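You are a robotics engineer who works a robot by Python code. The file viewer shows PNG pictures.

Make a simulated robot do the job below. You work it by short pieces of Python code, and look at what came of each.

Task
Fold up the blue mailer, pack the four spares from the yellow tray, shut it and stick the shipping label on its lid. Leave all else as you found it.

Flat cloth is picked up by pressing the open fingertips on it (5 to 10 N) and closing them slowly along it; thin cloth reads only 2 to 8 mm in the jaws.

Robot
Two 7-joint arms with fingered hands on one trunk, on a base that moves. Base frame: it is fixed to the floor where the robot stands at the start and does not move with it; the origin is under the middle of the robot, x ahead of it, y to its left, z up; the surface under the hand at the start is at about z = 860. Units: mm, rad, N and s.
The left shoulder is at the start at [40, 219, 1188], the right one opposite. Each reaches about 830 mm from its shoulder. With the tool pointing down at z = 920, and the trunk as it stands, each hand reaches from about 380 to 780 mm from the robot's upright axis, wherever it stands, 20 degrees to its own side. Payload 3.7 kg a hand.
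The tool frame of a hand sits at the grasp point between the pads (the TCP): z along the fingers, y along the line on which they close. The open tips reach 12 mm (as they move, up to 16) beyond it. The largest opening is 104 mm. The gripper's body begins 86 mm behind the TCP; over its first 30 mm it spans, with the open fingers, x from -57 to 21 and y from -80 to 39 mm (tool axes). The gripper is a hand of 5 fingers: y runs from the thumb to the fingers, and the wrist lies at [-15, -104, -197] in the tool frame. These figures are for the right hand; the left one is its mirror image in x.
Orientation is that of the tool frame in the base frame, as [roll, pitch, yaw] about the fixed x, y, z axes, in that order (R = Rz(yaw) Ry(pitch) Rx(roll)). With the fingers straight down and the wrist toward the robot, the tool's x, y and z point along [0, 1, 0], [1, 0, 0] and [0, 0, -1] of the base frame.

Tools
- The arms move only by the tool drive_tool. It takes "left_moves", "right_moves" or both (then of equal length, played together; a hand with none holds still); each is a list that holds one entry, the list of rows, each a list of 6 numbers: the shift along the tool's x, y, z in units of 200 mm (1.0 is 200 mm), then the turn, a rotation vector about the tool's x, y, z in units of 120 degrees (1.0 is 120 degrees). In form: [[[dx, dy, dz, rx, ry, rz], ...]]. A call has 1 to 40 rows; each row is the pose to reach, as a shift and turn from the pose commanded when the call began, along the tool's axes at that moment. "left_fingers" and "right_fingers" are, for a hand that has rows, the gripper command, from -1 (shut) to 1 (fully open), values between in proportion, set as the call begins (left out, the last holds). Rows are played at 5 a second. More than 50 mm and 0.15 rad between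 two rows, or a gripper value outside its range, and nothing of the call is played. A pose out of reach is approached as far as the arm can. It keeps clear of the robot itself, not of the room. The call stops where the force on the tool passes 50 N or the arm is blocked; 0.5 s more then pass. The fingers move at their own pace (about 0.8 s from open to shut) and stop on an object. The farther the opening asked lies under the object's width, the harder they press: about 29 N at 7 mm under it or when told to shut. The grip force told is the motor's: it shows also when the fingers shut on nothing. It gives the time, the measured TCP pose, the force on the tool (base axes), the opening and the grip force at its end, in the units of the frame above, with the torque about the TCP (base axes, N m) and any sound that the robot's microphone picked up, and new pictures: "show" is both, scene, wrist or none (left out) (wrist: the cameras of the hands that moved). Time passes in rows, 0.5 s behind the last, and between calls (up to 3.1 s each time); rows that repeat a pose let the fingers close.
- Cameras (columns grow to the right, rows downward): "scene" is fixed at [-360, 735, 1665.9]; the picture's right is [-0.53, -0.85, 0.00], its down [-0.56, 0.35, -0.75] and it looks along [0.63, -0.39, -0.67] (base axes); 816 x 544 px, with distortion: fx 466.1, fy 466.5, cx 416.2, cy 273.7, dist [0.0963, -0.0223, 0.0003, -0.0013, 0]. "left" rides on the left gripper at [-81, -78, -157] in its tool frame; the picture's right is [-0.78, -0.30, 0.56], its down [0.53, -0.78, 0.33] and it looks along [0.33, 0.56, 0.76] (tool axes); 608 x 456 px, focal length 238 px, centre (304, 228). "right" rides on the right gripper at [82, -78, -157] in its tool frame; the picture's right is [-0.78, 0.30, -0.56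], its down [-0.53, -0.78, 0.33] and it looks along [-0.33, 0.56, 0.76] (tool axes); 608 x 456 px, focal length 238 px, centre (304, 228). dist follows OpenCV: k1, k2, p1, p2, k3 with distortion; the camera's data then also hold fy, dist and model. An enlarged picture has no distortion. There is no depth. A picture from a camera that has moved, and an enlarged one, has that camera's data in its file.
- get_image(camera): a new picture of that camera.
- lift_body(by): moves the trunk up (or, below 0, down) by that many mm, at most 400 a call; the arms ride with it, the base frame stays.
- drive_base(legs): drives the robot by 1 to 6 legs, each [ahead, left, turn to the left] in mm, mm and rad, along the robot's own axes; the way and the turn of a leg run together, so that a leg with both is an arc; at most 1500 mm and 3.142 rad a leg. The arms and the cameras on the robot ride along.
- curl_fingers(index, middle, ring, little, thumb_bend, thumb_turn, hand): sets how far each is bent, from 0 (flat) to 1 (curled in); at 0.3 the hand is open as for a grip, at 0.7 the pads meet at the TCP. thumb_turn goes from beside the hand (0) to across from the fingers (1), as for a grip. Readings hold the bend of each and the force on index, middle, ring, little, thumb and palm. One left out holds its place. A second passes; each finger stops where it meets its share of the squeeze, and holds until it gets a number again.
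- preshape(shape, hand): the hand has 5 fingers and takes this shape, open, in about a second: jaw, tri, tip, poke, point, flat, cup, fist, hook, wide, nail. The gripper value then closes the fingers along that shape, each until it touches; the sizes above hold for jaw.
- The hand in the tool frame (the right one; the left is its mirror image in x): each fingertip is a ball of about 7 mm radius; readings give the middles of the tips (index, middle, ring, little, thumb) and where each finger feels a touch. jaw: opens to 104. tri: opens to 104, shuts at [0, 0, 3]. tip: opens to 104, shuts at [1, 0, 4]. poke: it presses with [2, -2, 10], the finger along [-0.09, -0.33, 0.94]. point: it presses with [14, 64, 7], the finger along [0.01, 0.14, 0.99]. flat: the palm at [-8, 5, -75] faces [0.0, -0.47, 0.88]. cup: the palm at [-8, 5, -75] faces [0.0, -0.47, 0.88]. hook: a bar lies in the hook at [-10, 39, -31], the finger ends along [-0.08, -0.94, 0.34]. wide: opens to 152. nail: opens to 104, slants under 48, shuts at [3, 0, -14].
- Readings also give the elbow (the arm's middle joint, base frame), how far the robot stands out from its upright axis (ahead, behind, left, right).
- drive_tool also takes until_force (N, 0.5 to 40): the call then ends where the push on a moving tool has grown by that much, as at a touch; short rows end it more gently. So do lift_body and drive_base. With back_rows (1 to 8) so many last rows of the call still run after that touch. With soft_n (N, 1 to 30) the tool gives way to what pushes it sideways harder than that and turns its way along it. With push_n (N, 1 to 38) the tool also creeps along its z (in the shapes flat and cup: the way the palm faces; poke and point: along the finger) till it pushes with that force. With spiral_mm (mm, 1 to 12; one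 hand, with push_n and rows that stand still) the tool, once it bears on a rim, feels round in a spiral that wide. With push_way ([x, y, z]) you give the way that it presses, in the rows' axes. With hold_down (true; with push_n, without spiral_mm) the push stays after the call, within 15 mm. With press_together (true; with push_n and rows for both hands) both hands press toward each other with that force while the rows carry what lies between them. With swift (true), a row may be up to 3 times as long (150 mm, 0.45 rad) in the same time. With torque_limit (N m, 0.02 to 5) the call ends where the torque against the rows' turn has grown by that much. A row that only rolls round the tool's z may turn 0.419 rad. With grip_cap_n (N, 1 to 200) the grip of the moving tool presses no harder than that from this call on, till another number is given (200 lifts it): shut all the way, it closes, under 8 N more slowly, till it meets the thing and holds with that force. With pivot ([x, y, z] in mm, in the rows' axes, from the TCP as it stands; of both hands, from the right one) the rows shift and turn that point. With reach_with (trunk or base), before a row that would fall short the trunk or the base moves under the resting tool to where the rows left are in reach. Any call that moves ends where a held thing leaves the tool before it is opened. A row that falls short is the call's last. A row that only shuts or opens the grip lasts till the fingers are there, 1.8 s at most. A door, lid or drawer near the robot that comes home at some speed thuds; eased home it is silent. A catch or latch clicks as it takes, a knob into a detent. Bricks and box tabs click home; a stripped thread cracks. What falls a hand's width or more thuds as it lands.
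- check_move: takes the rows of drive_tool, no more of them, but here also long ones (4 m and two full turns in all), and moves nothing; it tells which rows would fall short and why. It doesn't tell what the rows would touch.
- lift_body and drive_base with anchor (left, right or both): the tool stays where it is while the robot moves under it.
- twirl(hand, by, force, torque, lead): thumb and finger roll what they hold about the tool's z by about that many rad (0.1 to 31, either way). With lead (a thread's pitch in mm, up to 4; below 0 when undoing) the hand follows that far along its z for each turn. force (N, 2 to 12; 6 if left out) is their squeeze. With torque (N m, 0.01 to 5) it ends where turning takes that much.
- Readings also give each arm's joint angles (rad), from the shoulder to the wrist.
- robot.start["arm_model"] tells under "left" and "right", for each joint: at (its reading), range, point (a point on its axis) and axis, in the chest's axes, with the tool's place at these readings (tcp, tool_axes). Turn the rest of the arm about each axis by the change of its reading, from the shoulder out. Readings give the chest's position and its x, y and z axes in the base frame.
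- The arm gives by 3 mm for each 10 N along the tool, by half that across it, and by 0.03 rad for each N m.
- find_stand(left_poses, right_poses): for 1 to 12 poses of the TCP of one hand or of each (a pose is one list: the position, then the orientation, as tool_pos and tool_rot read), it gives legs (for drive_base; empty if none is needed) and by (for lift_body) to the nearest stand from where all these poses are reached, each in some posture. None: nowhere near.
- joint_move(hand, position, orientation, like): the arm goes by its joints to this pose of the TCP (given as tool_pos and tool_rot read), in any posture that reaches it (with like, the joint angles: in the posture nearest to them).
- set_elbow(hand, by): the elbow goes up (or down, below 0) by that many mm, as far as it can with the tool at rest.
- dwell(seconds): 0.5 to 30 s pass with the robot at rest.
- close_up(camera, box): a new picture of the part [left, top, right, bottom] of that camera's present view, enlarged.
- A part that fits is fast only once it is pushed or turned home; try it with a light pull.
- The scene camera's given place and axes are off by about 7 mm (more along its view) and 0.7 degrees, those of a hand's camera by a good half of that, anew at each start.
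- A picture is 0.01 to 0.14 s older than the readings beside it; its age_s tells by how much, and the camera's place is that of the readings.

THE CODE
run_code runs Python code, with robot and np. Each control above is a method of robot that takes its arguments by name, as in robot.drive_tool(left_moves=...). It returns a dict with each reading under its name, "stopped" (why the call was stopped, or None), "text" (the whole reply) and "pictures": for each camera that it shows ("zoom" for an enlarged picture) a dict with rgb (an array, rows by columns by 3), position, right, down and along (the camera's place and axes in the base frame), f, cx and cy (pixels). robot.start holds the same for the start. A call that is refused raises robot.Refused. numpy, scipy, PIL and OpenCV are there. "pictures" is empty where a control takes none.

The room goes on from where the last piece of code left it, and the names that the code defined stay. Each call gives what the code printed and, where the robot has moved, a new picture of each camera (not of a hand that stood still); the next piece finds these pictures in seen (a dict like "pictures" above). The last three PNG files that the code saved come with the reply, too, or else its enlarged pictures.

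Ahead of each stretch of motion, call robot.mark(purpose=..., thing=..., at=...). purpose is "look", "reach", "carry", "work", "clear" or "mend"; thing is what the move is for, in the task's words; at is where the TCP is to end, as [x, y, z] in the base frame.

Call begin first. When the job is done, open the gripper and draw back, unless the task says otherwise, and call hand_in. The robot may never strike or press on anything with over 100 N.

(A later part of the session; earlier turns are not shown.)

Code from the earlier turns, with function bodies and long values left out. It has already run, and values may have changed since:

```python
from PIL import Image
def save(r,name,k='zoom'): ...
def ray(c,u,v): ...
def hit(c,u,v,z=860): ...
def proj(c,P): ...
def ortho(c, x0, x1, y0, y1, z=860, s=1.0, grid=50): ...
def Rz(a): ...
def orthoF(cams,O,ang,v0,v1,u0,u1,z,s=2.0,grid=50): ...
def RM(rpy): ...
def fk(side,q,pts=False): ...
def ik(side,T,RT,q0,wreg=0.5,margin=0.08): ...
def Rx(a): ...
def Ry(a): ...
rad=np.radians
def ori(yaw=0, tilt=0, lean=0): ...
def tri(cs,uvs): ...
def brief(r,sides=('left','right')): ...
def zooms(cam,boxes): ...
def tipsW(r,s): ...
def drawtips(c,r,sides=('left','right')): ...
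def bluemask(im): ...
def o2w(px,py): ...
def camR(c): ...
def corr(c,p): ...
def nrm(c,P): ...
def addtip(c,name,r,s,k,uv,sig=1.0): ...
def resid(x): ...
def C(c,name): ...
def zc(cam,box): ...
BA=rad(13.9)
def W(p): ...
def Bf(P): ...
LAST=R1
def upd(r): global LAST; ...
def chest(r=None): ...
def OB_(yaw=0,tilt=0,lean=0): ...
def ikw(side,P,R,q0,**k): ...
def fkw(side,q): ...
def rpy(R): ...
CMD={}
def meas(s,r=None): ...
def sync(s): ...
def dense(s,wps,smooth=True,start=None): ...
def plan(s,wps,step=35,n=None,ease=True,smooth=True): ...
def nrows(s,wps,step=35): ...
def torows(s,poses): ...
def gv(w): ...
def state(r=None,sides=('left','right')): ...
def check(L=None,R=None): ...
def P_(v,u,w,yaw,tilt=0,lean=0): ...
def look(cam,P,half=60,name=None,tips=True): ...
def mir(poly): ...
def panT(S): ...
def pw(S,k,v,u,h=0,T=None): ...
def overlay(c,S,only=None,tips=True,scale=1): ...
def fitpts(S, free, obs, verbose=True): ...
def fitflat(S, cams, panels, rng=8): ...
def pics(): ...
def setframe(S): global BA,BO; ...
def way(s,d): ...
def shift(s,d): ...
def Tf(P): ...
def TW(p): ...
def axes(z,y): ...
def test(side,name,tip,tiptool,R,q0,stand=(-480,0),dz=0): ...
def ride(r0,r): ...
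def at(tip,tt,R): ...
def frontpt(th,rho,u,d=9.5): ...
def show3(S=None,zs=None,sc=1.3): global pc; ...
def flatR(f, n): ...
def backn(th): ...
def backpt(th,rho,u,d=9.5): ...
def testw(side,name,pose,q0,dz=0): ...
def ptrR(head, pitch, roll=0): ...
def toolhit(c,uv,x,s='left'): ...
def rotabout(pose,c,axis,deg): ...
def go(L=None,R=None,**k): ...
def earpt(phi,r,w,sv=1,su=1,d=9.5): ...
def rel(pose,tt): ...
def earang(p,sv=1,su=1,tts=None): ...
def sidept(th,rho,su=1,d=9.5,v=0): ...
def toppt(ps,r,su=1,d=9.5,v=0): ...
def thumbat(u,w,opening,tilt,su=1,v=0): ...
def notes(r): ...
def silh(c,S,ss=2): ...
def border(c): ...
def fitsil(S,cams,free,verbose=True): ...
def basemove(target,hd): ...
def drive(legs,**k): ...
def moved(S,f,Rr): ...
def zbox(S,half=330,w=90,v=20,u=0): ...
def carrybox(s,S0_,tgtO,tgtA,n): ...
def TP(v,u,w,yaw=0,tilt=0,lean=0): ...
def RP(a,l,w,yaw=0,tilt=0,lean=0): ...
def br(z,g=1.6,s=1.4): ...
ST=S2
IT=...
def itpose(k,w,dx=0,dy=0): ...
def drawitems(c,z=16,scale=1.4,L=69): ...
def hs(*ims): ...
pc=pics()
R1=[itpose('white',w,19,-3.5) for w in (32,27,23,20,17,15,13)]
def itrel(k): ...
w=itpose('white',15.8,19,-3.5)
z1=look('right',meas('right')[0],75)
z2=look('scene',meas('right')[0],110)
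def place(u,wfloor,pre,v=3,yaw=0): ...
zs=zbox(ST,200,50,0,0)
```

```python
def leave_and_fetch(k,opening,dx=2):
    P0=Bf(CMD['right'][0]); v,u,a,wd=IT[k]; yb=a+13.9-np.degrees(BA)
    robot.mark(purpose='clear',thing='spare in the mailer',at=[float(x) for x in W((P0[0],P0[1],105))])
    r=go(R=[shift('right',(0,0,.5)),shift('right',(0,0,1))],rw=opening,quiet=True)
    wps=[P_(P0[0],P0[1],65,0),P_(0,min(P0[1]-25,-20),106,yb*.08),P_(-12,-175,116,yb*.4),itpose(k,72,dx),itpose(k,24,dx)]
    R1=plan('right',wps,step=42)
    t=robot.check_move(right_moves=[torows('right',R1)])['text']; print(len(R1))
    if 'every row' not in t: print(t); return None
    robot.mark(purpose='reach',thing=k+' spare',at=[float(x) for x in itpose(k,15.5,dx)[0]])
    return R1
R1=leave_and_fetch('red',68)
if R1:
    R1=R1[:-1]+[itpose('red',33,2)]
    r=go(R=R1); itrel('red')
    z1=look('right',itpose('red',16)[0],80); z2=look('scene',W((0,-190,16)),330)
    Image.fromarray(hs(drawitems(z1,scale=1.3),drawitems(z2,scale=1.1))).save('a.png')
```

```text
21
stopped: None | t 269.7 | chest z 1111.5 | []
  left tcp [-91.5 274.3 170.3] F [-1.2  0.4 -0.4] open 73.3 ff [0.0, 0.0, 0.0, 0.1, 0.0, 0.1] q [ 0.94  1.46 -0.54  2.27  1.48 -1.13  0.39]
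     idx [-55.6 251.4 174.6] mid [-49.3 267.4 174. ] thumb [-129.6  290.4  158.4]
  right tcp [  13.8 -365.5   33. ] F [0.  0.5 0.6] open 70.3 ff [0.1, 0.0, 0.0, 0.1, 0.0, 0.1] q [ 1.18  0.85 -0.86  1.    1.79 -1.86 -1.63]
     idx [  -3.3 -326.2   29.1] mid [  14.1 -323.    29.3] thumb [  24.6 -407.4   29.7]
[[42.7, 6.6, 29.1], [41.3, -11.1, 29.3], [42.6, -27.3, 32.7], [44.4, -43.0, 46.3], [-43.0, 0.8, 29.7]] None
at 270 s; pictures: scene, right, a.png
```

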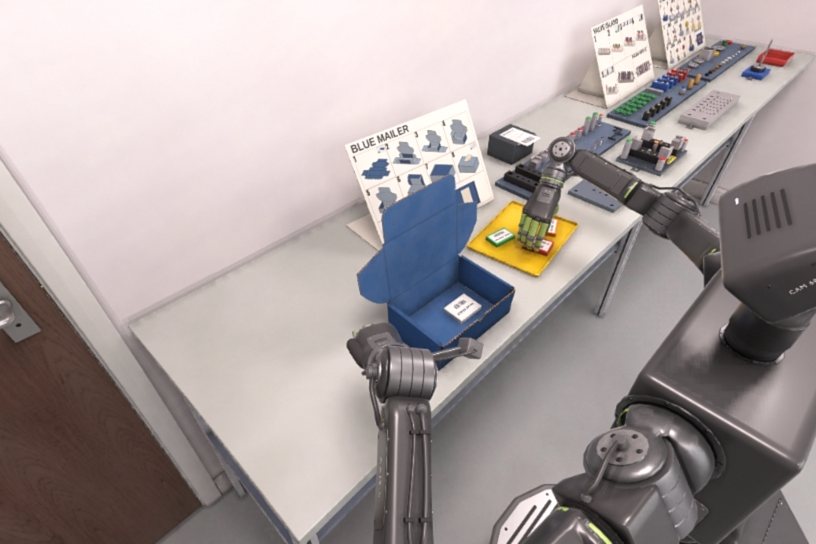

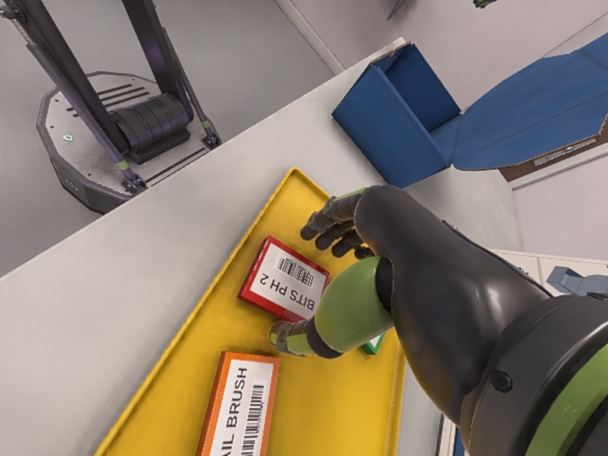

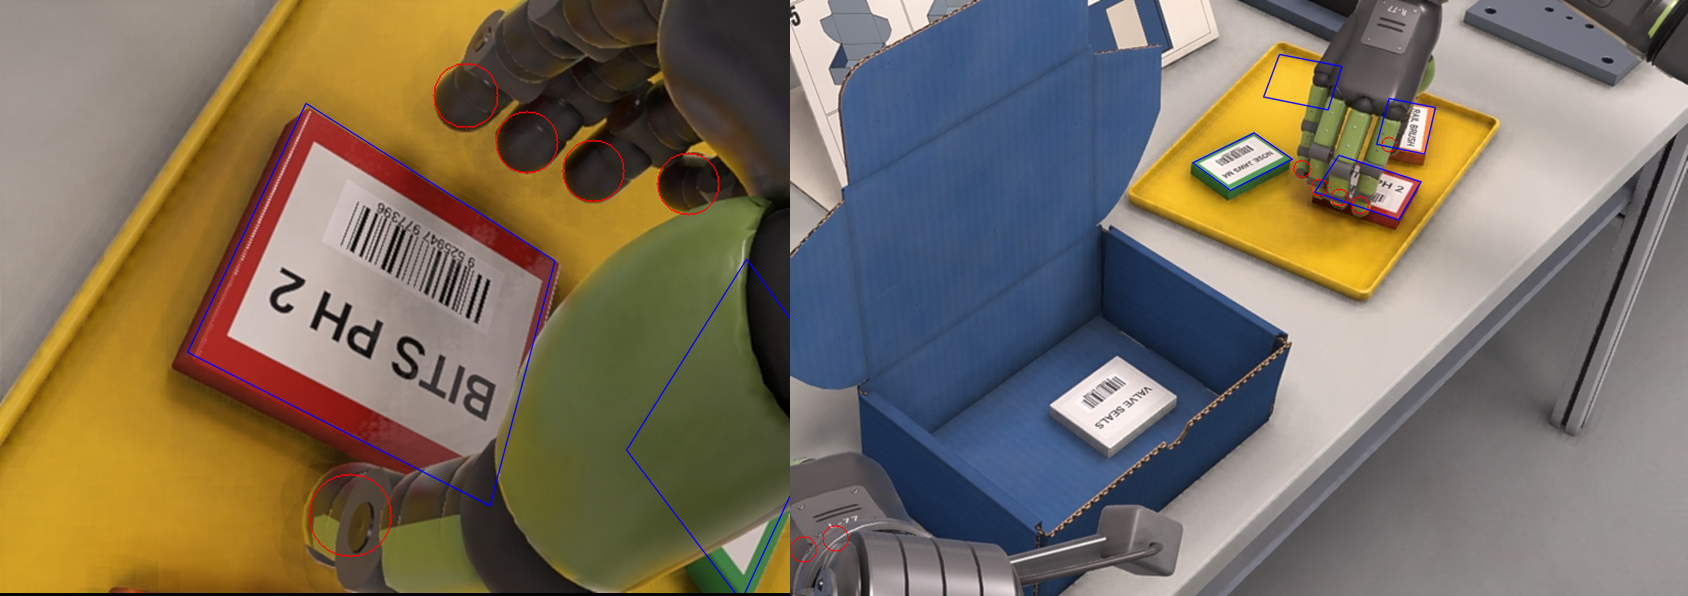

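```python
def grasp(k,dx=2):
    r=go(R=[itpose(k,w,dx) for w in (24,19.5,17,15,13)],until_force=2.5,quiet=True); itrel(k)
    w=Tf(meas('right')[0])[2]
    if w>18.5: print('high',w); state(r); return False
    r=go(R=[itpose(k,w+.2,dx)]*5,rw=0,grip_cap_n=12); itrel(k)
    return IT[k][3]-8<LAST['right_gripper_width']<IT[k][3]+3 and LAST['right_finger forces'][4]>3
cl=Bf(pc['left']['position']); print('left cam',np.round(cl),'right cam',[np.round(rel(P_(3,44,w,0),(82,-78,-157))) for w in (112,15)])
if grasp('red'):
    robot.mark(purpose='carry',thing='red spare (bits)',at=[float(x) for x in W((3,44,14))])
    r=place(44,14,[itpose('red',40,2),P_(4,-310,100,72)]) if False else None
    wps=[itpose('red',42,2),P_(2,-315,98,80),P_(-10,-175,120,40),P_(0,-30,116,8),P_(3,38,80,0),P_(3,44,45,0),P_(3,44,21,0)]
    R1=plan('right',wps,step=42); t=check(R=R1)
    if 'every row' in t:
        r=go(R=R1)
        if not r['stopped']: r=go(R=[P_(3,44,14+d,0) for d in (4,2,0,-2,-4)],until_force=2.5)
zs=zbox(ST,200,50,0,0); show3(ST,zs)
```

```text
left cam [-223.  245.  312.] right cam [array([-75., 126., 269.]), array([-75., 126., 172.])]
[[37.4, 8.5, 11.9], [37.9, -7.8, 12.2], [42.0, -25.0, 15.6], [43.7, -40.7, 29.2], [-34.3, 2.3, 12.7]] [None, None, None, None, [3.5, -37.8, 12.6]]
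stopped: None | t 273.2 | chest z 1111.5 | []
  left tcp [-91.4 274.2 170.2] F [0.5 0.4 1.3] open 73.3 ff [0.1, 0.0, 0.0, 0.0, 0.0, 0.0] q [ 0.94  1.46 -0.54  2.26  1.48 -1.13  0.39]
     idx [-55.5 251.2 174.5] mid [-49.2 267.3 173.9] thumb [-129.5  290.3  158.3]
  right tcp [  13.1 -364.8   16.4] F [-0.9 -0.2 -0.2] open 51.2 ff [5.0, 4.0, 1.7, 0.1, 11.5, 0.1] q [ 1.16  0.85 -0.86  0.99  1.78 -1.83 -1.66]
     idx [  -1.7 -332.2   12.1] mid [  14.9 -328.9   12.2] thumb [  19.7 -394.8   13.2]
[[36.5, 6.6, 12.1], [35.4, -10.3, 12.2], [35.7, -27.1, 16.3], [33.3, -41.7, 28.6], [-29.5, 2.2, 13.2]] [[6.1, 29.1, 3.9], [-11.5, 29.1, 4.5], [-28.0, 29.3, 0.2], None, [1.1, -26.4, 2.8]]
every row is in reach
right fingertips at the last pose, as now bent (base frame): [[236.0, 337.0, 876.0], [239.0, 320.0, 876.0], [242.0, 304.0, 880.0], [243.0, 289.0, 892.0], [172.0, 318.0, 877.0]]
stopped: None | t 278.0 | chest z 1112.2 | []
  left tcp [-92.5 274.8 170.2] F [ 0.3 -0.4 -0.2] open 73.3 ff [0.1, 0.0, 0.0, 0.0, 0.0, 0.0] q [ 0.94  1.46 -0.53  2.26  1.48 -1.14  0.39]
     idx [-56.7 251.8 174.5] mid [-50.3 267.8 173.9] thumb [-130.6  290.9  158.3]
  right tcp [ 3.3 46.7 19.9] F [-0.4 -0.3 -0.2] open 51.2 ff [5.3, 3.9, 1.8, 0.1, 11.1, 0.0] q [ 1.3   0.16 -1.36  1.68  0.66 -1.67  1.4 ]
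     idx [37.  52.3 15.7] mid [37.5 35.7 15.6] thumb [-28.8  48.   16.5]
stopped: stopped in row 4 (right hand): the force on the tool changed by as much as was asked; the commanded pose now lies on the row's line, as far along as the tool got | t 279.3 | chest z 1112.2 | []
  left tcp [-92.4 274.7 170.1] F [0.3 0.  0.2] open 73.3 ff [0.1, 0.0, 0.0, 0.0, 0.0, 0.1] q [ 0.94  1.46 -0.53  2.26  1.48 -1.14  0.39]
     idx [-56.6 251.7 174.4] mid [-50.2 267.7 173.8] thumb [-130.5  290.9  158.2]
  right tcp [ 4.9 47.8 14.6] F [-0.7  0.5  0.9] open 51.2 ff [5.8, 3.9, 1.9, 0.0, 11.2, 0.1] q [ 1.29  0.16 -1.37  1.68  0.65 -1.66  1.4 ]
     idx [38.6 53.3 10.4] mid [39.1 36.7 10.3] thumb [-27.2  49.1  11.2]
at 279 s; pictures: scene, right, b.png, c.png
```

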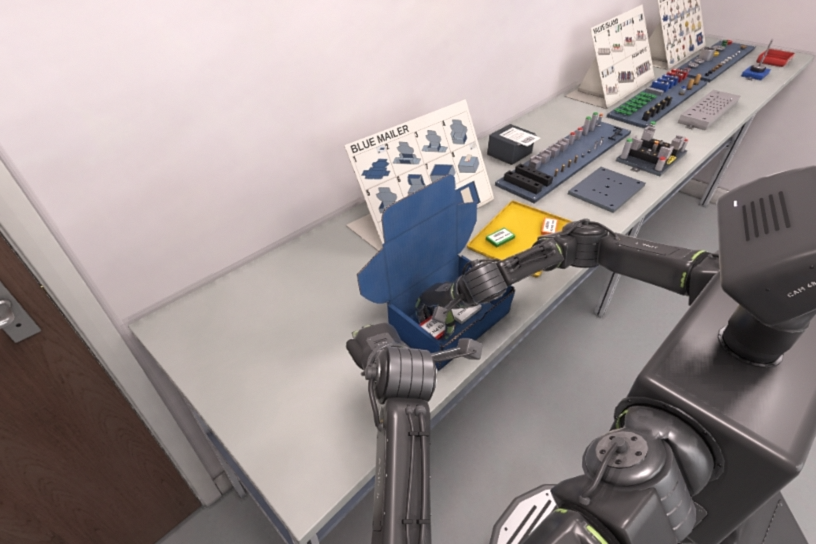

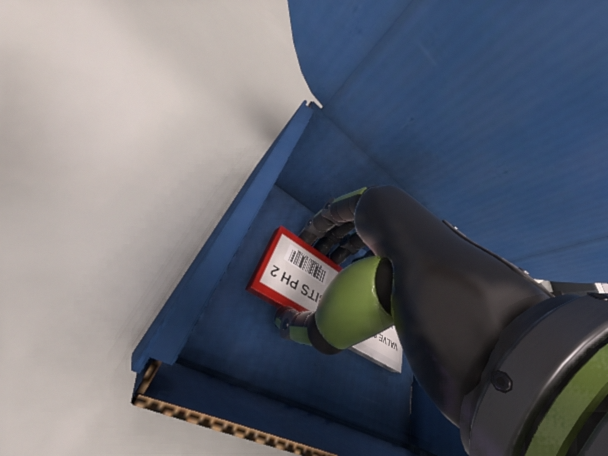

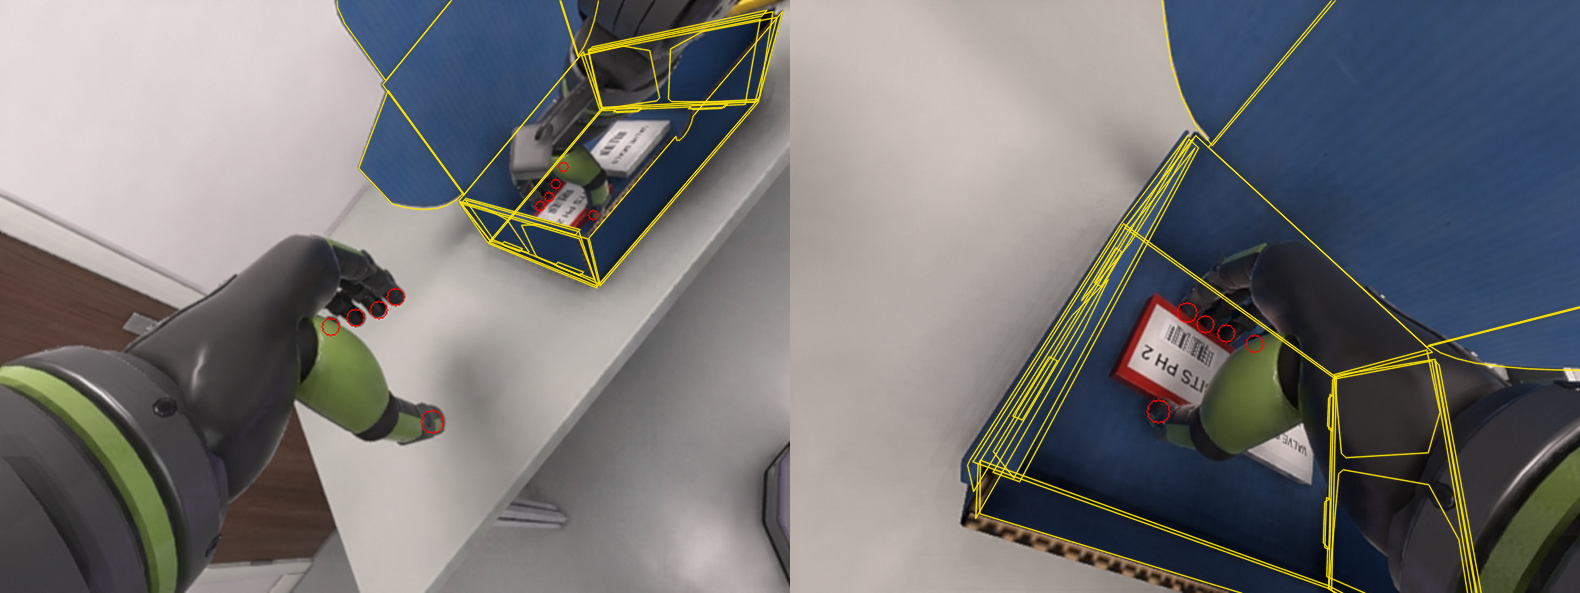

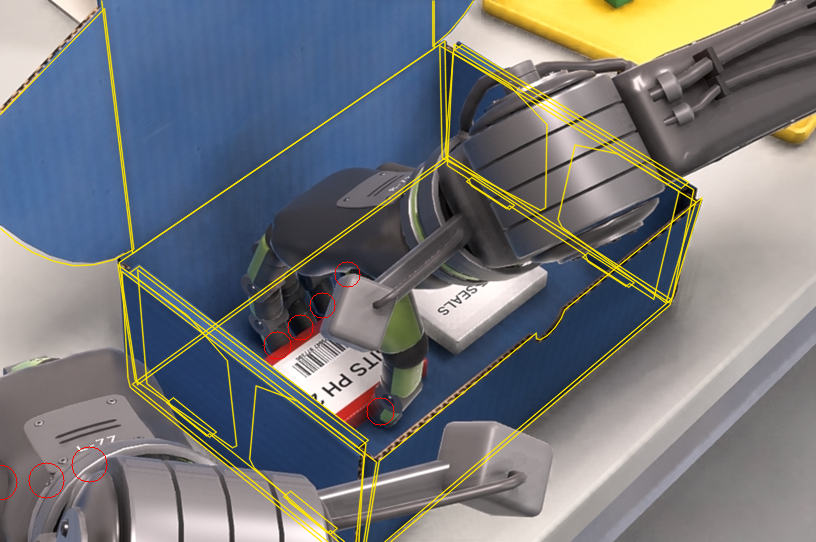

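```python
def fetch(k,op_rel,op):
    P0=Bf(CMD['right'][0]); v,u,a,wd=IT[k]; yb=a+13.9-np.degrees(BA)
    robot.mark(purpose='clear',thing='spare in the mailer',at=[float(x) for x in W((P0[0],P0[1],105))])
    r=go(R=[shift('right',(0,0,.5)),shift('right',(0,0,1))],rw=op_rel,quiet=True)
    wps=[P_(P0[0],P0[1],68,0),P_(0,min(P0[1]-22,-10),108,0),P_(-4,-170,114,yb*.3),P_(8,-250,96,yb*.6),itpose(k,58,2),itpose(k,30,2)]
    R1=plan('right',wps,step=42)
    t=robot.check_move(right_moves=[torows('right',R1)])['text']
    if 'every row' not in t: print(t); return None
    robot.mark(purpose='reach',thing=k+' spare',at=[float(x) for x in itpose(k,15.5,2)[0]])
    r=go(R=R1,rw=op); itrel(k); return r
r=fetch('green',66,60)
z1=look('right',itpose('green',16)[0],80); z2=look('scene',W((0,-150,16)),300)
Image.fromarray(hs(drawitems(z1,scale=1.3),drawitems(z2,scale=1.1))).save('a.png')
```

```text
stopped: None | t 284.4 | chest z 1113.5 | []
  left tcp [-91.1 273.5 170.6] F [ 0.   0.  -0.5] open 73.3 ff [0.1, 0.0, 0.0, 0.1, 0.0, 0.0] q [ 0.93  1.46 -0.54  2.27  1.48 -1.13  0.39]
     idx [-55.3 250.6 174.9] mid [-48.9 266.6 174.3] thumb [-129.3  289.6  158.7]
  right tcp [ 106.2 -321.7   30.7] F [ 0.3  0.2 -0.2] open 59.1 ff [0.0, 0.0, 0.1, 0.0, 0.0, 0.0] q [ 1.2   0.93 -1.11  1.58  0.9  -1.26  0.79]
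     idx [ 144.3 -321.1   26.9] mid [ 141.6 -337.5   26.9] thumb [  68.9 -316.6   27.4]
[[38.4, 5.9, 26.9], [38.2, -10.7, 26.9], [39.0, -27.5, 30.6], [40.9, -42.1, 42.3], [-36.8, -0.8, 27.4]] None
at 284 s; pictures: scene, right, a.png
```

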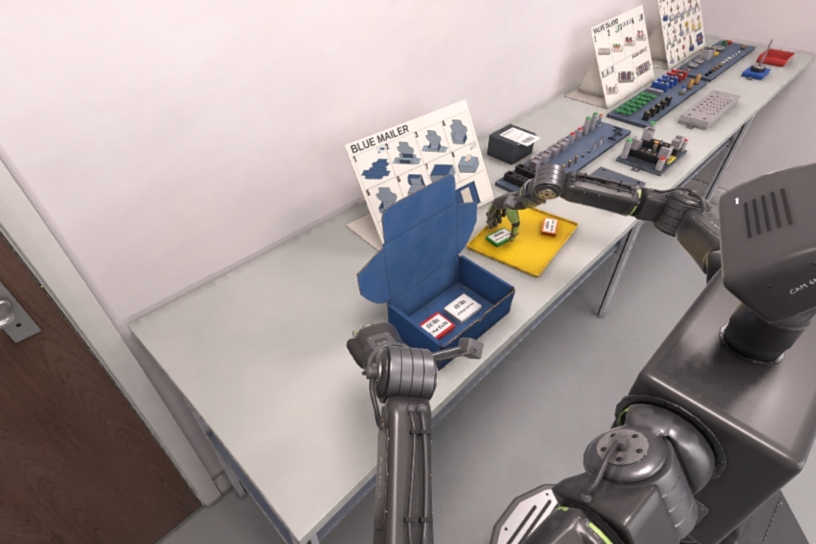

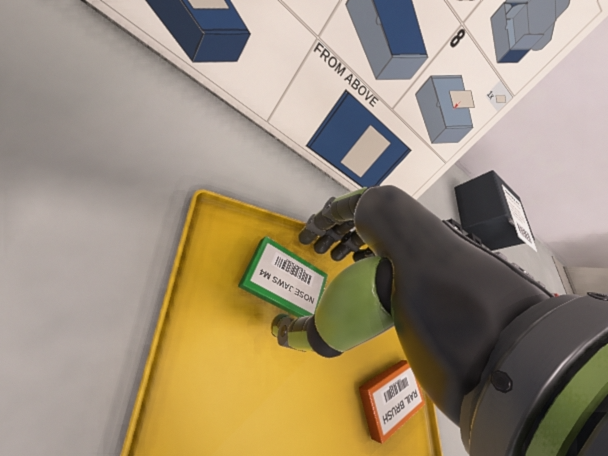

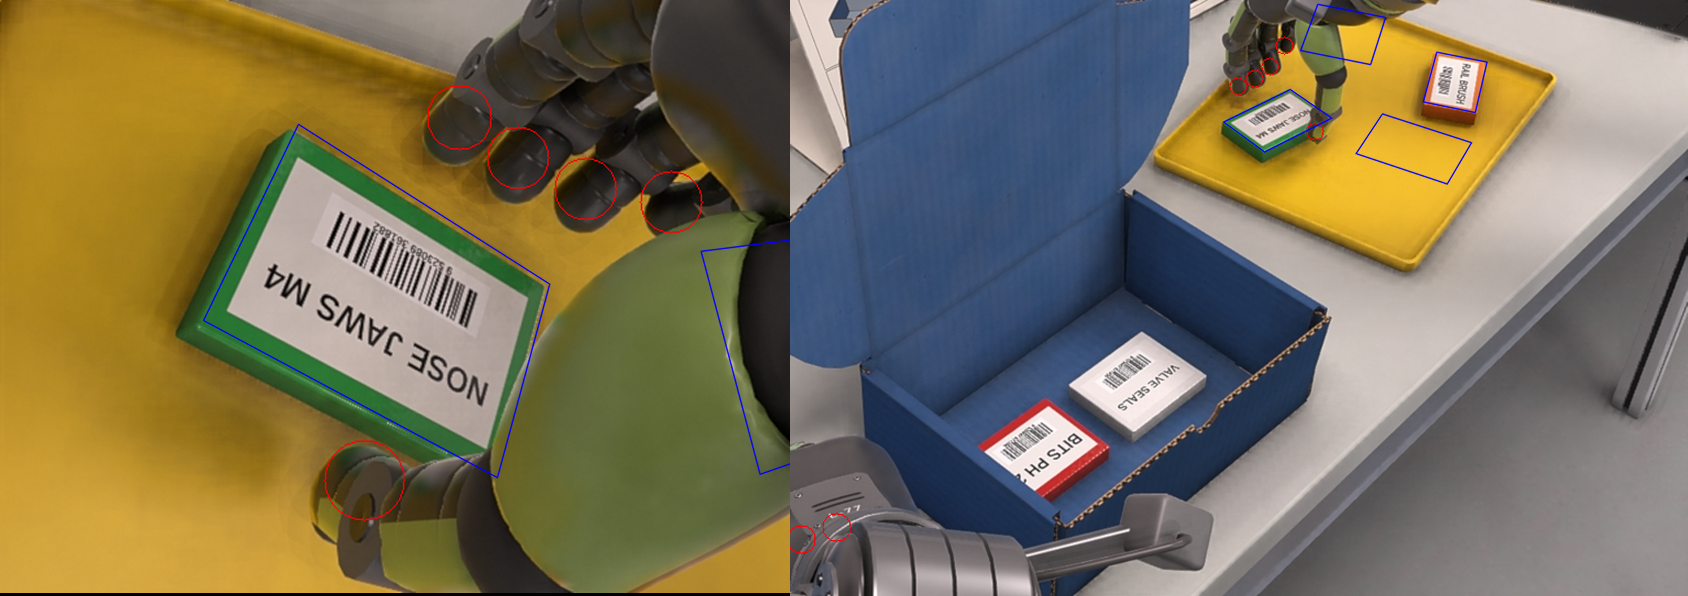

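```python
def bring(k,v,u,wf):
    robot.mark(purpose='carry',thing=k+' spare',at=[float(x) for x in W((v,u,wf))])
    yb=IT[k][2]+13.9-np.degrees(BA)
    wps=[itpose(k,44,2),P_(10,-255,102,yb*.6),P_(0,-170,120,yb*.3),P_(v-1,min(u-22,-15) if u>0 else u-12,114,0),P_(v,u,72,0),P_(v,u,wf+7,0)]
    R1=plan('right',wps,step=42)
    t=robot.check_move(right_moves=[torows('right',R1)])['text']
    if 'every row' not in t: print(t); return None
    r=go(R=R1,quiet=True)
    if r['stopped']: state(r); return None
    return go(R=[P_(v,u,wf+d,0) for d in (4,2,0,-2,-4)],until_force=2.5)
if grasp('green'): r=bring('green',4,46,27)
zs=zbox(ST,200,50,0,0); Image.fromarray(zs['rgb']).save('c.png')
```

```text
[[37.0, 9.0, 12.3], [36.8, -7.6, 12.3], [37.6, -24.4, 16.0], [39.5, -39.0, 27.7], [-38.2, 2.3, 12.6]] [[9.3, 39.0, 12.1], None, None, None, None]
stopped: None | t 287.7 | chest z 1113.5 | []
  left tcp [-91.3 273.8 170.5] F [-0.5  0.3 -0.2] open 73.3 ff [0.0, 0.0, 0.1, 0.1, 0.0, 0.0] q [ 0.93  1.46 -0.54  2.27  1.48 -1.13  0.39]
     idx [-55.4 250.8 174.8] mid [-49.1 266.8 174.2] thumb [-129.4  289.9  158.6]
  right tcp [ 105.4 -318.8   16.3] F [-1.3 -0.9  0.5] open 40.1 ff [5.9, 2.3, 1.2, 0.1, 8.4, 0.0] q [ 1.17  0.92 -1.11  1.57  0.88 -1.23  0.8 ]
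     idx [ 133.4 -316.8   12.6] mid [ 130.9 -333.7   12.2] thumb [  77.  -314.    13.7]
[[26.9, 8.5, 12.6], [27.0, -8.6, 12.2], [26.3, -25.4, 15.3], [23.2, -39.8, 28.7], [-29.2, 3.0, 13.7]] [[6.5, 22.1, 5.5], [-10.6, 21.1, 3.8], [-27.4, 21.1, -0.9], None, [1.0, -22.6, 2.9]]
stopped: stopped in row 5 (right hand): the force on the tool changed by as much as was asked; the commanded pose now lies on the row's line, as far along as the tool got | t 293.4 | chest z 1112.7 | []
  left tcp [-91.  274.5 169.1] F [0.5 0.1 1.2] open 73.3 ff [0.0, 0.0, 0.0, 0.0, 0.1, 0.1] q [ 0.94  1.46 -0.54  2.27  1.48 -1.13  0.39]
     idx [-55.2 251.5 173.4] mid [-48.8 267.5 172.8] thumb [-129.1  290.7  157.2]
  right tcp [ 5.8 44.9 27.2] F [-0.6 -0.1  1.1] open 38.3 ff [6.6, 4.2, 2.0, 0.0, 11.9, 0.1] q [ 1.35  0.17 -1.41  1.68  0.72 -1.65  1.43]
     idx [32.  50.6 22.9] mid [31.8 34.  23.6] thumb [-22.7  45.5  23.8]
at 293 s; pictures: scene, right, c.png
```

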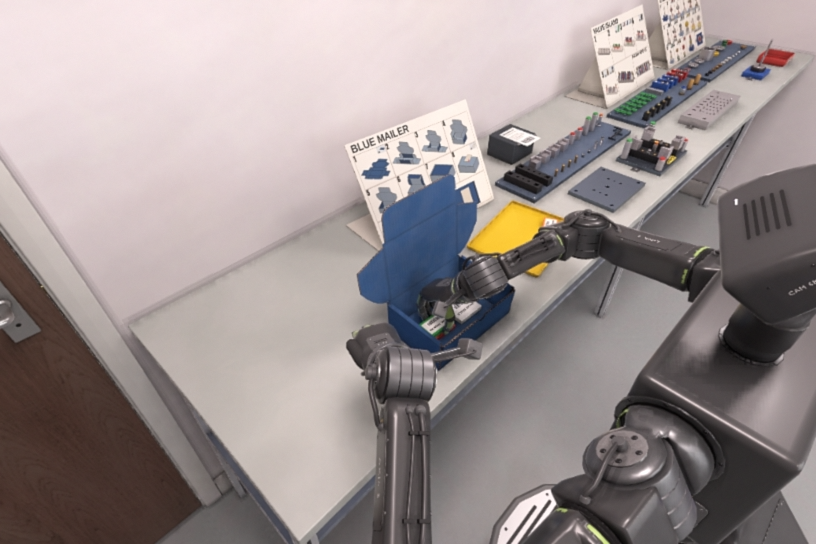

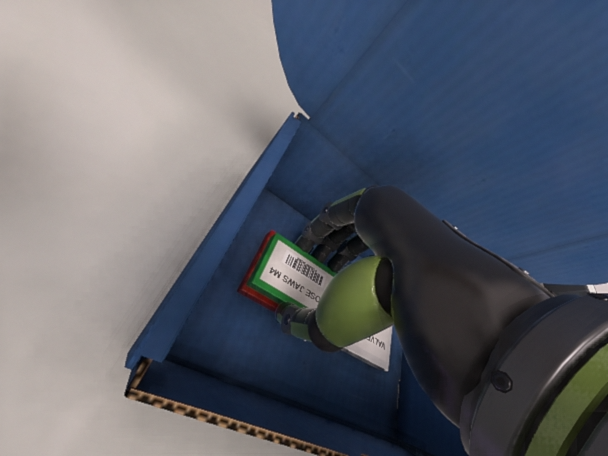

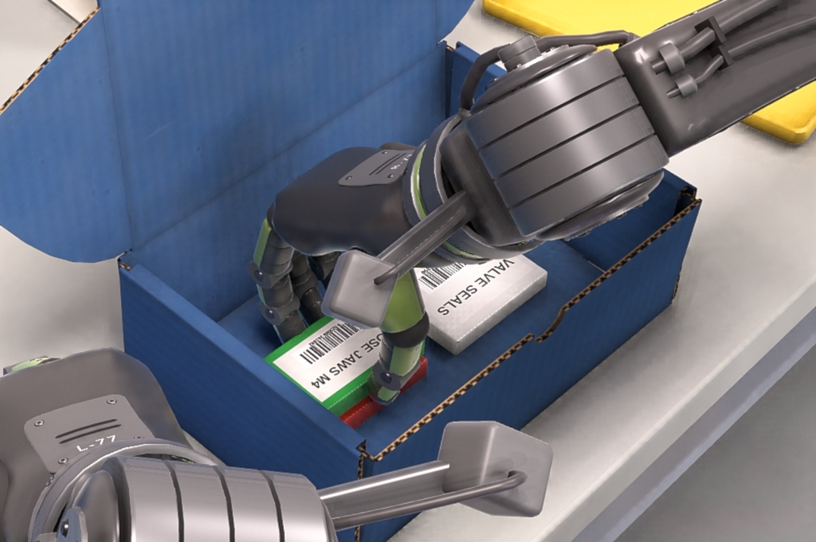

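```python
IT['orange']=(-70,-680.5,24,40)
r=fetch('orange',56,56)
z1=look('right',itpose('orange',16)[0],80); z2=look('scene',W((0,-200,16)),330)
Image.fromarray(hs(drawitems(z1,scale=1.3),drawitems(z2,scale=1.1))).save('a.png')
```

```text
stopped: None | t 299.1 | chest z 1111.7 | []
  left tcp [-90.9 273.4 170.4] F [-0.1  0.2 -0.2] open 73.3 ff [0.1, 0.1, 0.1, 0.0, 0.1, 0.0] q [ 0.94  1.46 -0.54  2.26  1.48 -1.13  0.39]
     idx [-55.  250.4 174.7] mid [-48.7 266.4 174.1] thumb [-129.   289.5  158.5]
  right tcp [  34.7 -455.3   27.7] F [ 0.3  0.2 -0.1] open 55.7 ff [0.0, 0.0, 0.0, 0.0, 0.0, 0.0] q [ 1.12  1.29 -1.06  1.42  1.68 -1.01 -0.39]
     idx [  64.5 -435.4   23.5] mid [  71.8 -450.3   23.6] thumb [   2.2 -470.4   24.7]
[[33.9, 7.5, 23.5], [34.1, -9.1, 23.6], [32.5, -24.5, 28.0], [36.7, -40.5, 39.3], [-37.4, 2.7, 24.7]] None
at 299 s; pictures: scene, right, a.png
```

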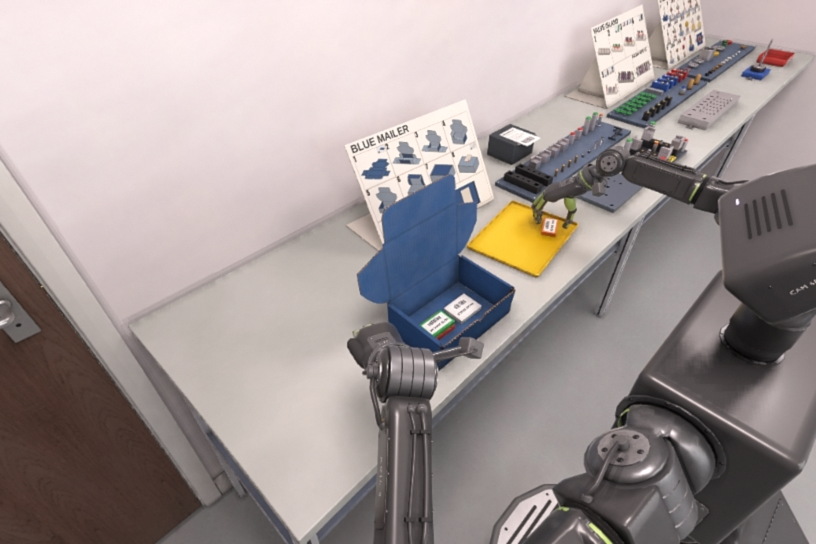

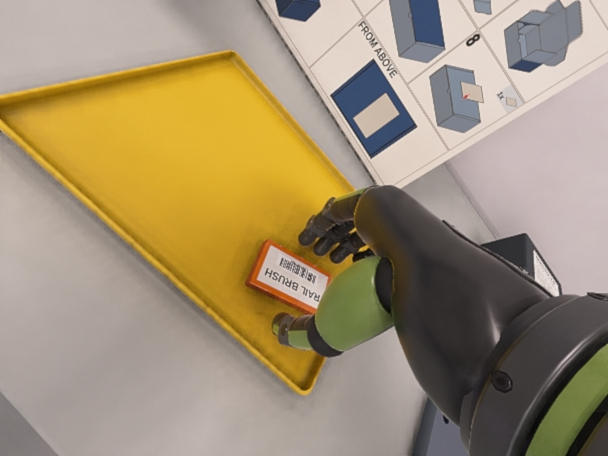

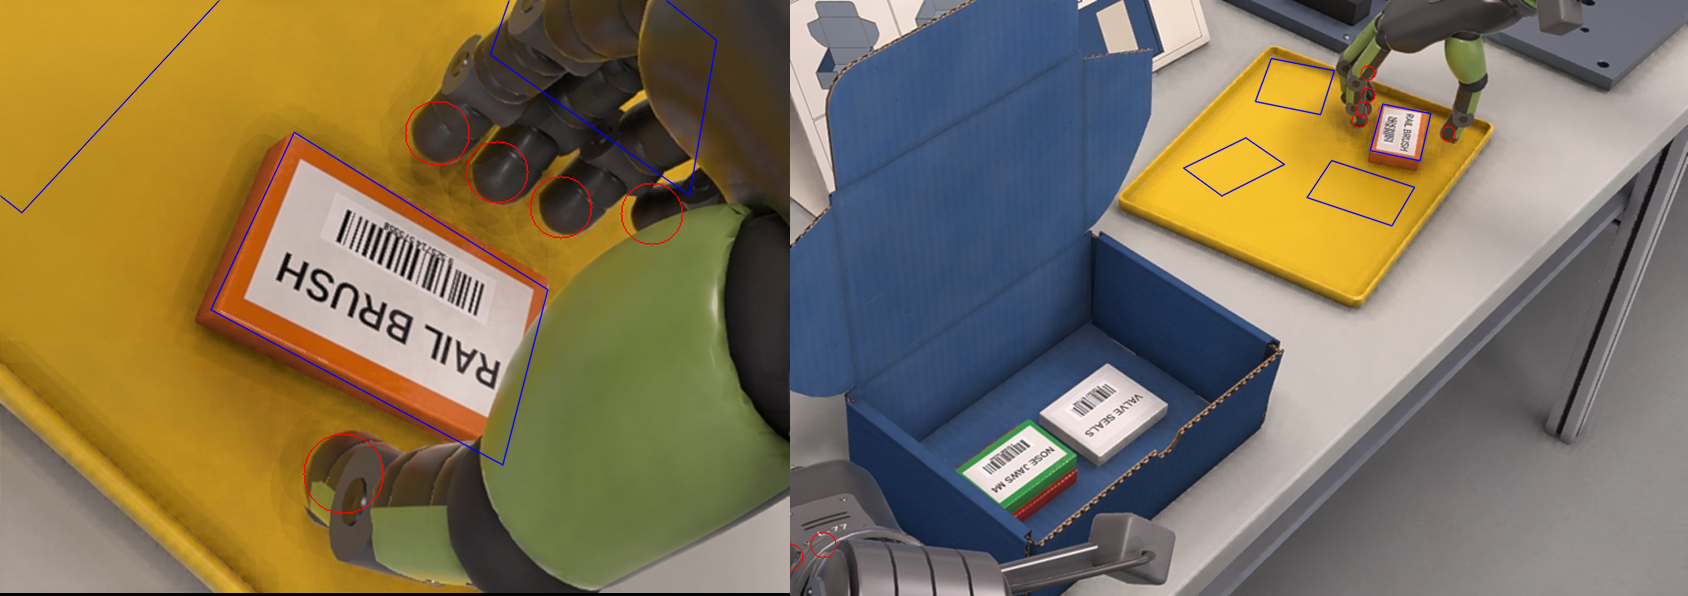

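```python
if grasp('orange'): r=bring('orange',3,-40,26.5)
zs=zbox(ST,200,50,0,0); Image.fromarray(zs['rgb']).save('c.png')
```

```text
[[36.8, 7.2, 11.2], [37.0, -9.4, 11.5], [35.4, -24.7, 16.1], [39.6, -40.6, 27.6], [-34.5, 2.6, 12.9]] [None, [-6.6, 34.5, 12.1], None, None, None]
stopped: None | t 302.4 | chest z 1111.7 | []
  left tcp [-90.9 273.5 170.4] F [-0.2  0.5  0.1] open 73.3 ff [0.0, 0.1, 0.1, 0.0, 0.0, 0.0] q [ 0.94  1.46 -0.54  2.26  1.48 -1.13  0.39]
     idx [-55.  250.5 174.7] mid [-48.7 266.5 174.1] thumb [-129.   289.6  158.5]
  right tcp [  35.3 -455.2   15.8] F [-0.8  0.5  1. ] open 36.0 ff [5.3, 2.5, 2.1, 0.1, 10.5, 0.0] q [ 1.09  1.29 -1.07  1.42  1.67 -0.98 -0.39]
     idx [  54.2 -438.9   11.2] mid [  62.9 -454.8   12.2] thumb [  11.9 -465.8   13.2]
[[23.1, 8.8, 11.2], [24.1, -9.3, 12.2], [21.9, -25.4, 15.9], [21.5, -40.6, 27.8], [-26.6, 2.7, 13.2]] [[5.9, 18.9, 3.3], [-10.6, 19.1, 2.8], [-27.2, 18.2, 0.1], None, [0.7, -20.8, 2.3]]
stopped: stopped in row 5 (right hand): the force on the tool changed by as much as was asked; the commanded pose now lies on the row's line, as far along as the tool got | t 308.6 | chest z 1114.2 | []
  left tcp [-90.8 274.6 169.8] F [ 0.6 -0.1  0.8] open 73.3 ff [0.0, 0.1, 0.1, 0.1, 0.0, 0.0] q [ 0.94  1.46 -0.55  2.27  1.48 -1.13  0.39]
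     idx [-54.9 251.6 174.1] mid [-48.6 267.6 173.5] thumb [-128.9  290.7  157.9]
  right tcp [  0.6 -39.   25.5] F [0.6 0.7 0.4] open 34.7 ff [7.3, 3.3, 1.2, 0.0, 11.1, 0.0] q [ 1.3   0.44 -1.36  1.89  0.73 -1.62  1.37]
     idx [ 23.5 -33.7  21.8] mid [ 23.  -49.8  21.3] thumb [-26.3 -38.3  22.8]
at 309 s; pictures: scene, right, c.png
```

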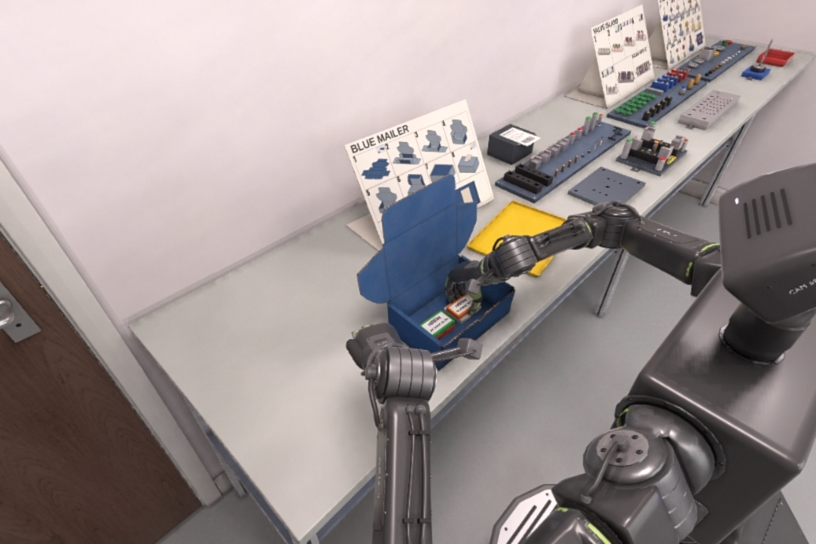

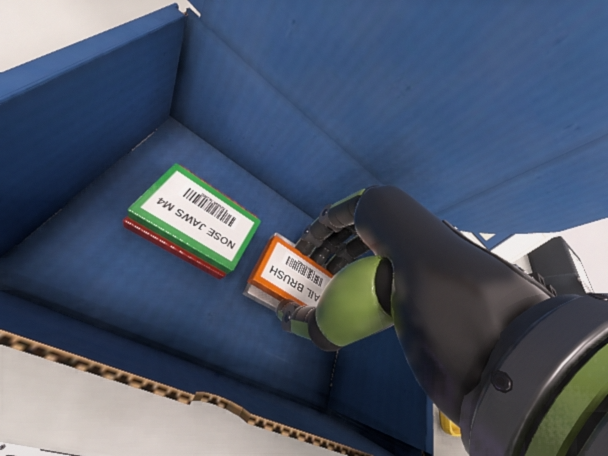

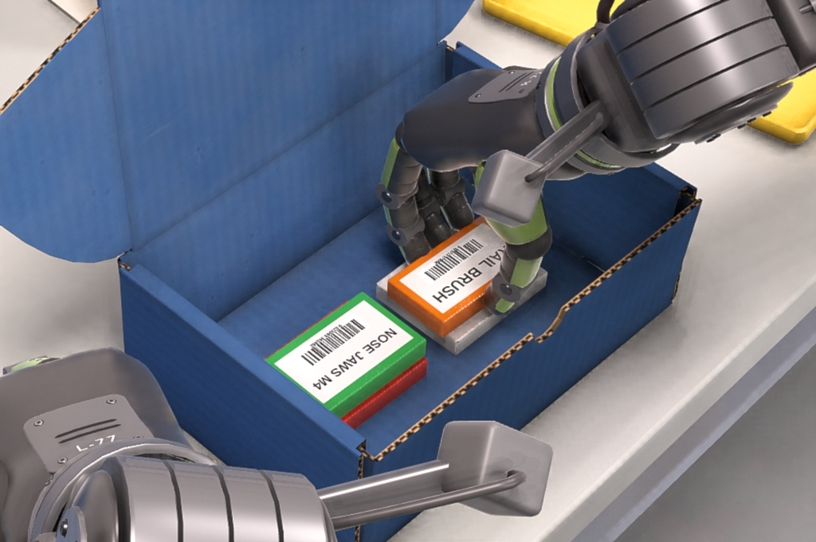

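```python
def lidS(**k): s=dict(ST); s.update(k); return s
def dustpt(phi,d,s,su=-1,off=9.5,**k):
    nm='dustR' if su<0 else 'dustL'
    return Bf(pw(lidS(**{nm:phi},**k),nm,157.5+s,su*(106.3+d),-off))
def tuckpt(phi,r,u,off=9.5,**k): return Bf(pw(lidS(tuck=phi,**k),'tuck',307+r,u,-off))
def lidpt(t,u,off=9.5,**k): return Bf(pw(lidS(**k),'lid',307-t,u,-off))
print([np.round(dustpt(p,d,84)) for p,d in ((0,56),(45,52),(90,46),(128,42))], np.round(tuckpt(0,50,-45,0)),np.round(tuckpt(90,50,-45,0)))
for j in robot.start['arm_model']['right']['joints'] if 'joints' in robot.start['arm_model']['right'] else []: print(j['range'])
TS=np.array([-2.5,36,4.])
q=LAST['right_joint angles']
for nm,p in [('up',P_(0,-50,125,0)),('side',P_(20,-215,150,8,0,45)),('beside',at((104,-205,166),TS,OB_(10,0,78))),('p0',at(dustpt(0,56,84),TS,OB_(10,0,80))),('p90',at(dustpt(90,46,84),TS,OB_(3,0,82))),('p128',at(dustpt(128,42,84),TS,OB_(-4,0,82))),
             ('over',P_(60,-150,330,10,10,35)),('t0',P_(101,-45,281,10,12,0)),('t45',P_(66,-45,269,8,45,0)),('t90',P_(47,-45,235,5,78,0)),('c0',P_(115,-10,285,0,15,0)),('c1',P_(-39,-10,156,0,-8,0)),('c2',P_(-32,-10,130,0,3,0))]:
    q=testw('right',nm,p,q)
```

```text
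[array([ 101., -162.,  165.]), array([  61., -150.,  168.]), array([  46., -116.,  169.]), array([ 53., -88., 169.])] [101. -45. 281.] [ 47. -45. 235.]
right up [ 1.47  0.43 -1.23  1.88  0.92 -1.75  1.29] err 0.0 0.0 elbow [-155. -340.  232.] wrist [-105.  -65.  322.]
right side [ 0.76  0.9  -0.32  1.77  1.52 -1.26  0.65] err 0.0 0.0 elbow [-293. -472.  123.] wrist [ -63. -378.  279.]
right beside [ 0.71  0.65 -0.14  1.38  1.84 -1.22  0.46] err 0.0 0.0 elbow [-268. -417.   76.] wrist [   0. -426.  196.]
right p0 [ 0.68  0.6  -0.17  1.47  1.79 -1.13  0.53] err 0.0 0.0 elbow [-267. -403.   62.] wrist [  -3. -384.  188.]
right p90 [ 0.44  0.59 -0.13  1.91  1.52 -0.92  0.89] err 0.0 0.0 elbow [-317. -403.   25.] wrist [ -84. -324.  185.]
right p128 [ 0.43  0.49 -0.17  2.01  1.19 -0.88  1.12] err 0.0 0.0 elbow [-315. -375.    7.] wrist [-102. -279.  185.]
right over [ 1.37  0.56 -0.43  1.61  1.18 -1.62  0.84] err 0.0 0.0 elbow [-178. -386.  219.] wrist [ -55. -285.  466.]
right t0 [ 1.57  0.26 -0.88  1.46  0.78 -1.68  0.73] err 0.0 0.0 elbow [-141. -289.  269.] wrist [-37. -85. 452.]
right t45 [ 1.34  0.46 -1.03  2.06  0.21 -1.51  1.08] err 0.0 0.0 elbow [-163. -349.  199.] wrist [-143.  -89.  335.]
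right t90 [ 1.11  0.53 -1.37  2.11 -0.78 -1.39  1.47] err 0.0 0.0 elbow [-194. -368.  133.] wrist [-165.  -79.  174.]
right c0 [ 1.55  0.07 -0.83  1.34  0.49 -1.76  0.81] err 0.0 0.0 elbow [-135. -229.  262.] wrist [-37. -25. 448.]
right c1 [ 1.47  0.26 -1.09  1.8   1.03 -1.97  1.31] err 0.0 0.0 elbow [-141. -286.  233.] wrist [-115.  -25.  366.]
right c2 [ 1.42  0.3  -1.19  1.96  0.82 -1.9   1.39] err 0.0 0.0 elbow [-145. -299.  217.] wrist [-147.  -25.  321.]
at 309 s; pictures: none, as the robot has not moved
```

```python
TFl=np.array([3,21.5,4.5])
sync('left')
wR=[P_(0.6,-39,66,0),P_(0,-48,112,0,0,3),P_(4,-135,138,4,0,24),P_(18,-218,152,8,0,52),at((104,-206,166),TS,OB_(10,0,76)),at((110,-180,165),TS,OB_(10,0,80))]
robot.mark(purpose='clear',thing='orange spare in the mailer',at=[float(x) for x in wR[1][0]])
r=go(R=[shift('right',(0,0,.5)),shift('right',(0,0,1))],rw=56,quiet=True)
R1=plan('right',wR,step=38)
wL=[P_(-40,190,150,-62,6),at((-8,116,116),TFl,OB_(-88,2)),at((-8,114.5,98),TFl,OB_(-90,2))]
L1=plan('left',wL,n=len(R1))
t=check(L=L1,R=R1); print(len(R1))
if 'every row' in t:
    robot.mark(purpose='reach',thing="lid's right side flap",at=[float(x) for x in wR[-1][0]])
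    r=go(L=L1,R=R1,lw=28)
    zs=zbox(ST,300,130,20,0); pc=pics()
    S2=fitsil(ST,[zs,pc['right'],pc['left']],['x','y','a','back','lid','front']); show3(S2,zs)
```

```text
every row is in reach
left fingertips at the last pose, as now bent (base frame): [[172.0, 366.0, 959.0], [189.0, 370.0, 960.0], [206.0, 373.0, 964.0], [219.0, 378.0, 975.0], [160.0, 450.0, 958.0]]
right fingertips at the last pose, as now bent (base frame): [[354.0, 127.0, 1033.0], [355.0, 124.0, 1017.0], [358.0, 118.0, 1002.0], [366.0, 106.0, 988.0], [289.0, 98.0, 1028.0]]
18
stopped: None | t 314.8 | chest z 1114.4 | []
  left tcp [ -9.8 135.4 102.3] F [0.2 0.5 0.3] open 28.3 ff [0.0, 0.0, 0.0, 0.1, 0.0, 0.0] q [ 1.18  0.64 -0.8   1.53  1.72 -1.59 -0.78]
     idx [-15.7 114.9  98.9] mid [  1.4 113.9  99. ] thumb [ -9.7 156.8  98.4]
  right tcp [  75.6 -189.9  167.6] F [ 0.3 -0.3 -0.5] open 56.1 ff [0.1, 0.1, 0.0, 0.1, 0.0, 0.0] q [ 0.83  0.86 -0.58  1.41  2.21 -0.91  0.36]
     idx [ 109.6 -178.7  172.4] mid [ 111.  -181.9  156. ] thumb [  39.6 -193.1  167.7]
fit {'x': 209.2, 'y': 279.4, 'a': 12.1, 'back': 83.1, 'lid': 2.8, 'front': 86.1} n 771 inliers 0.52
at 315 s; pictures: scene, right, left, b.png, c.png
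```

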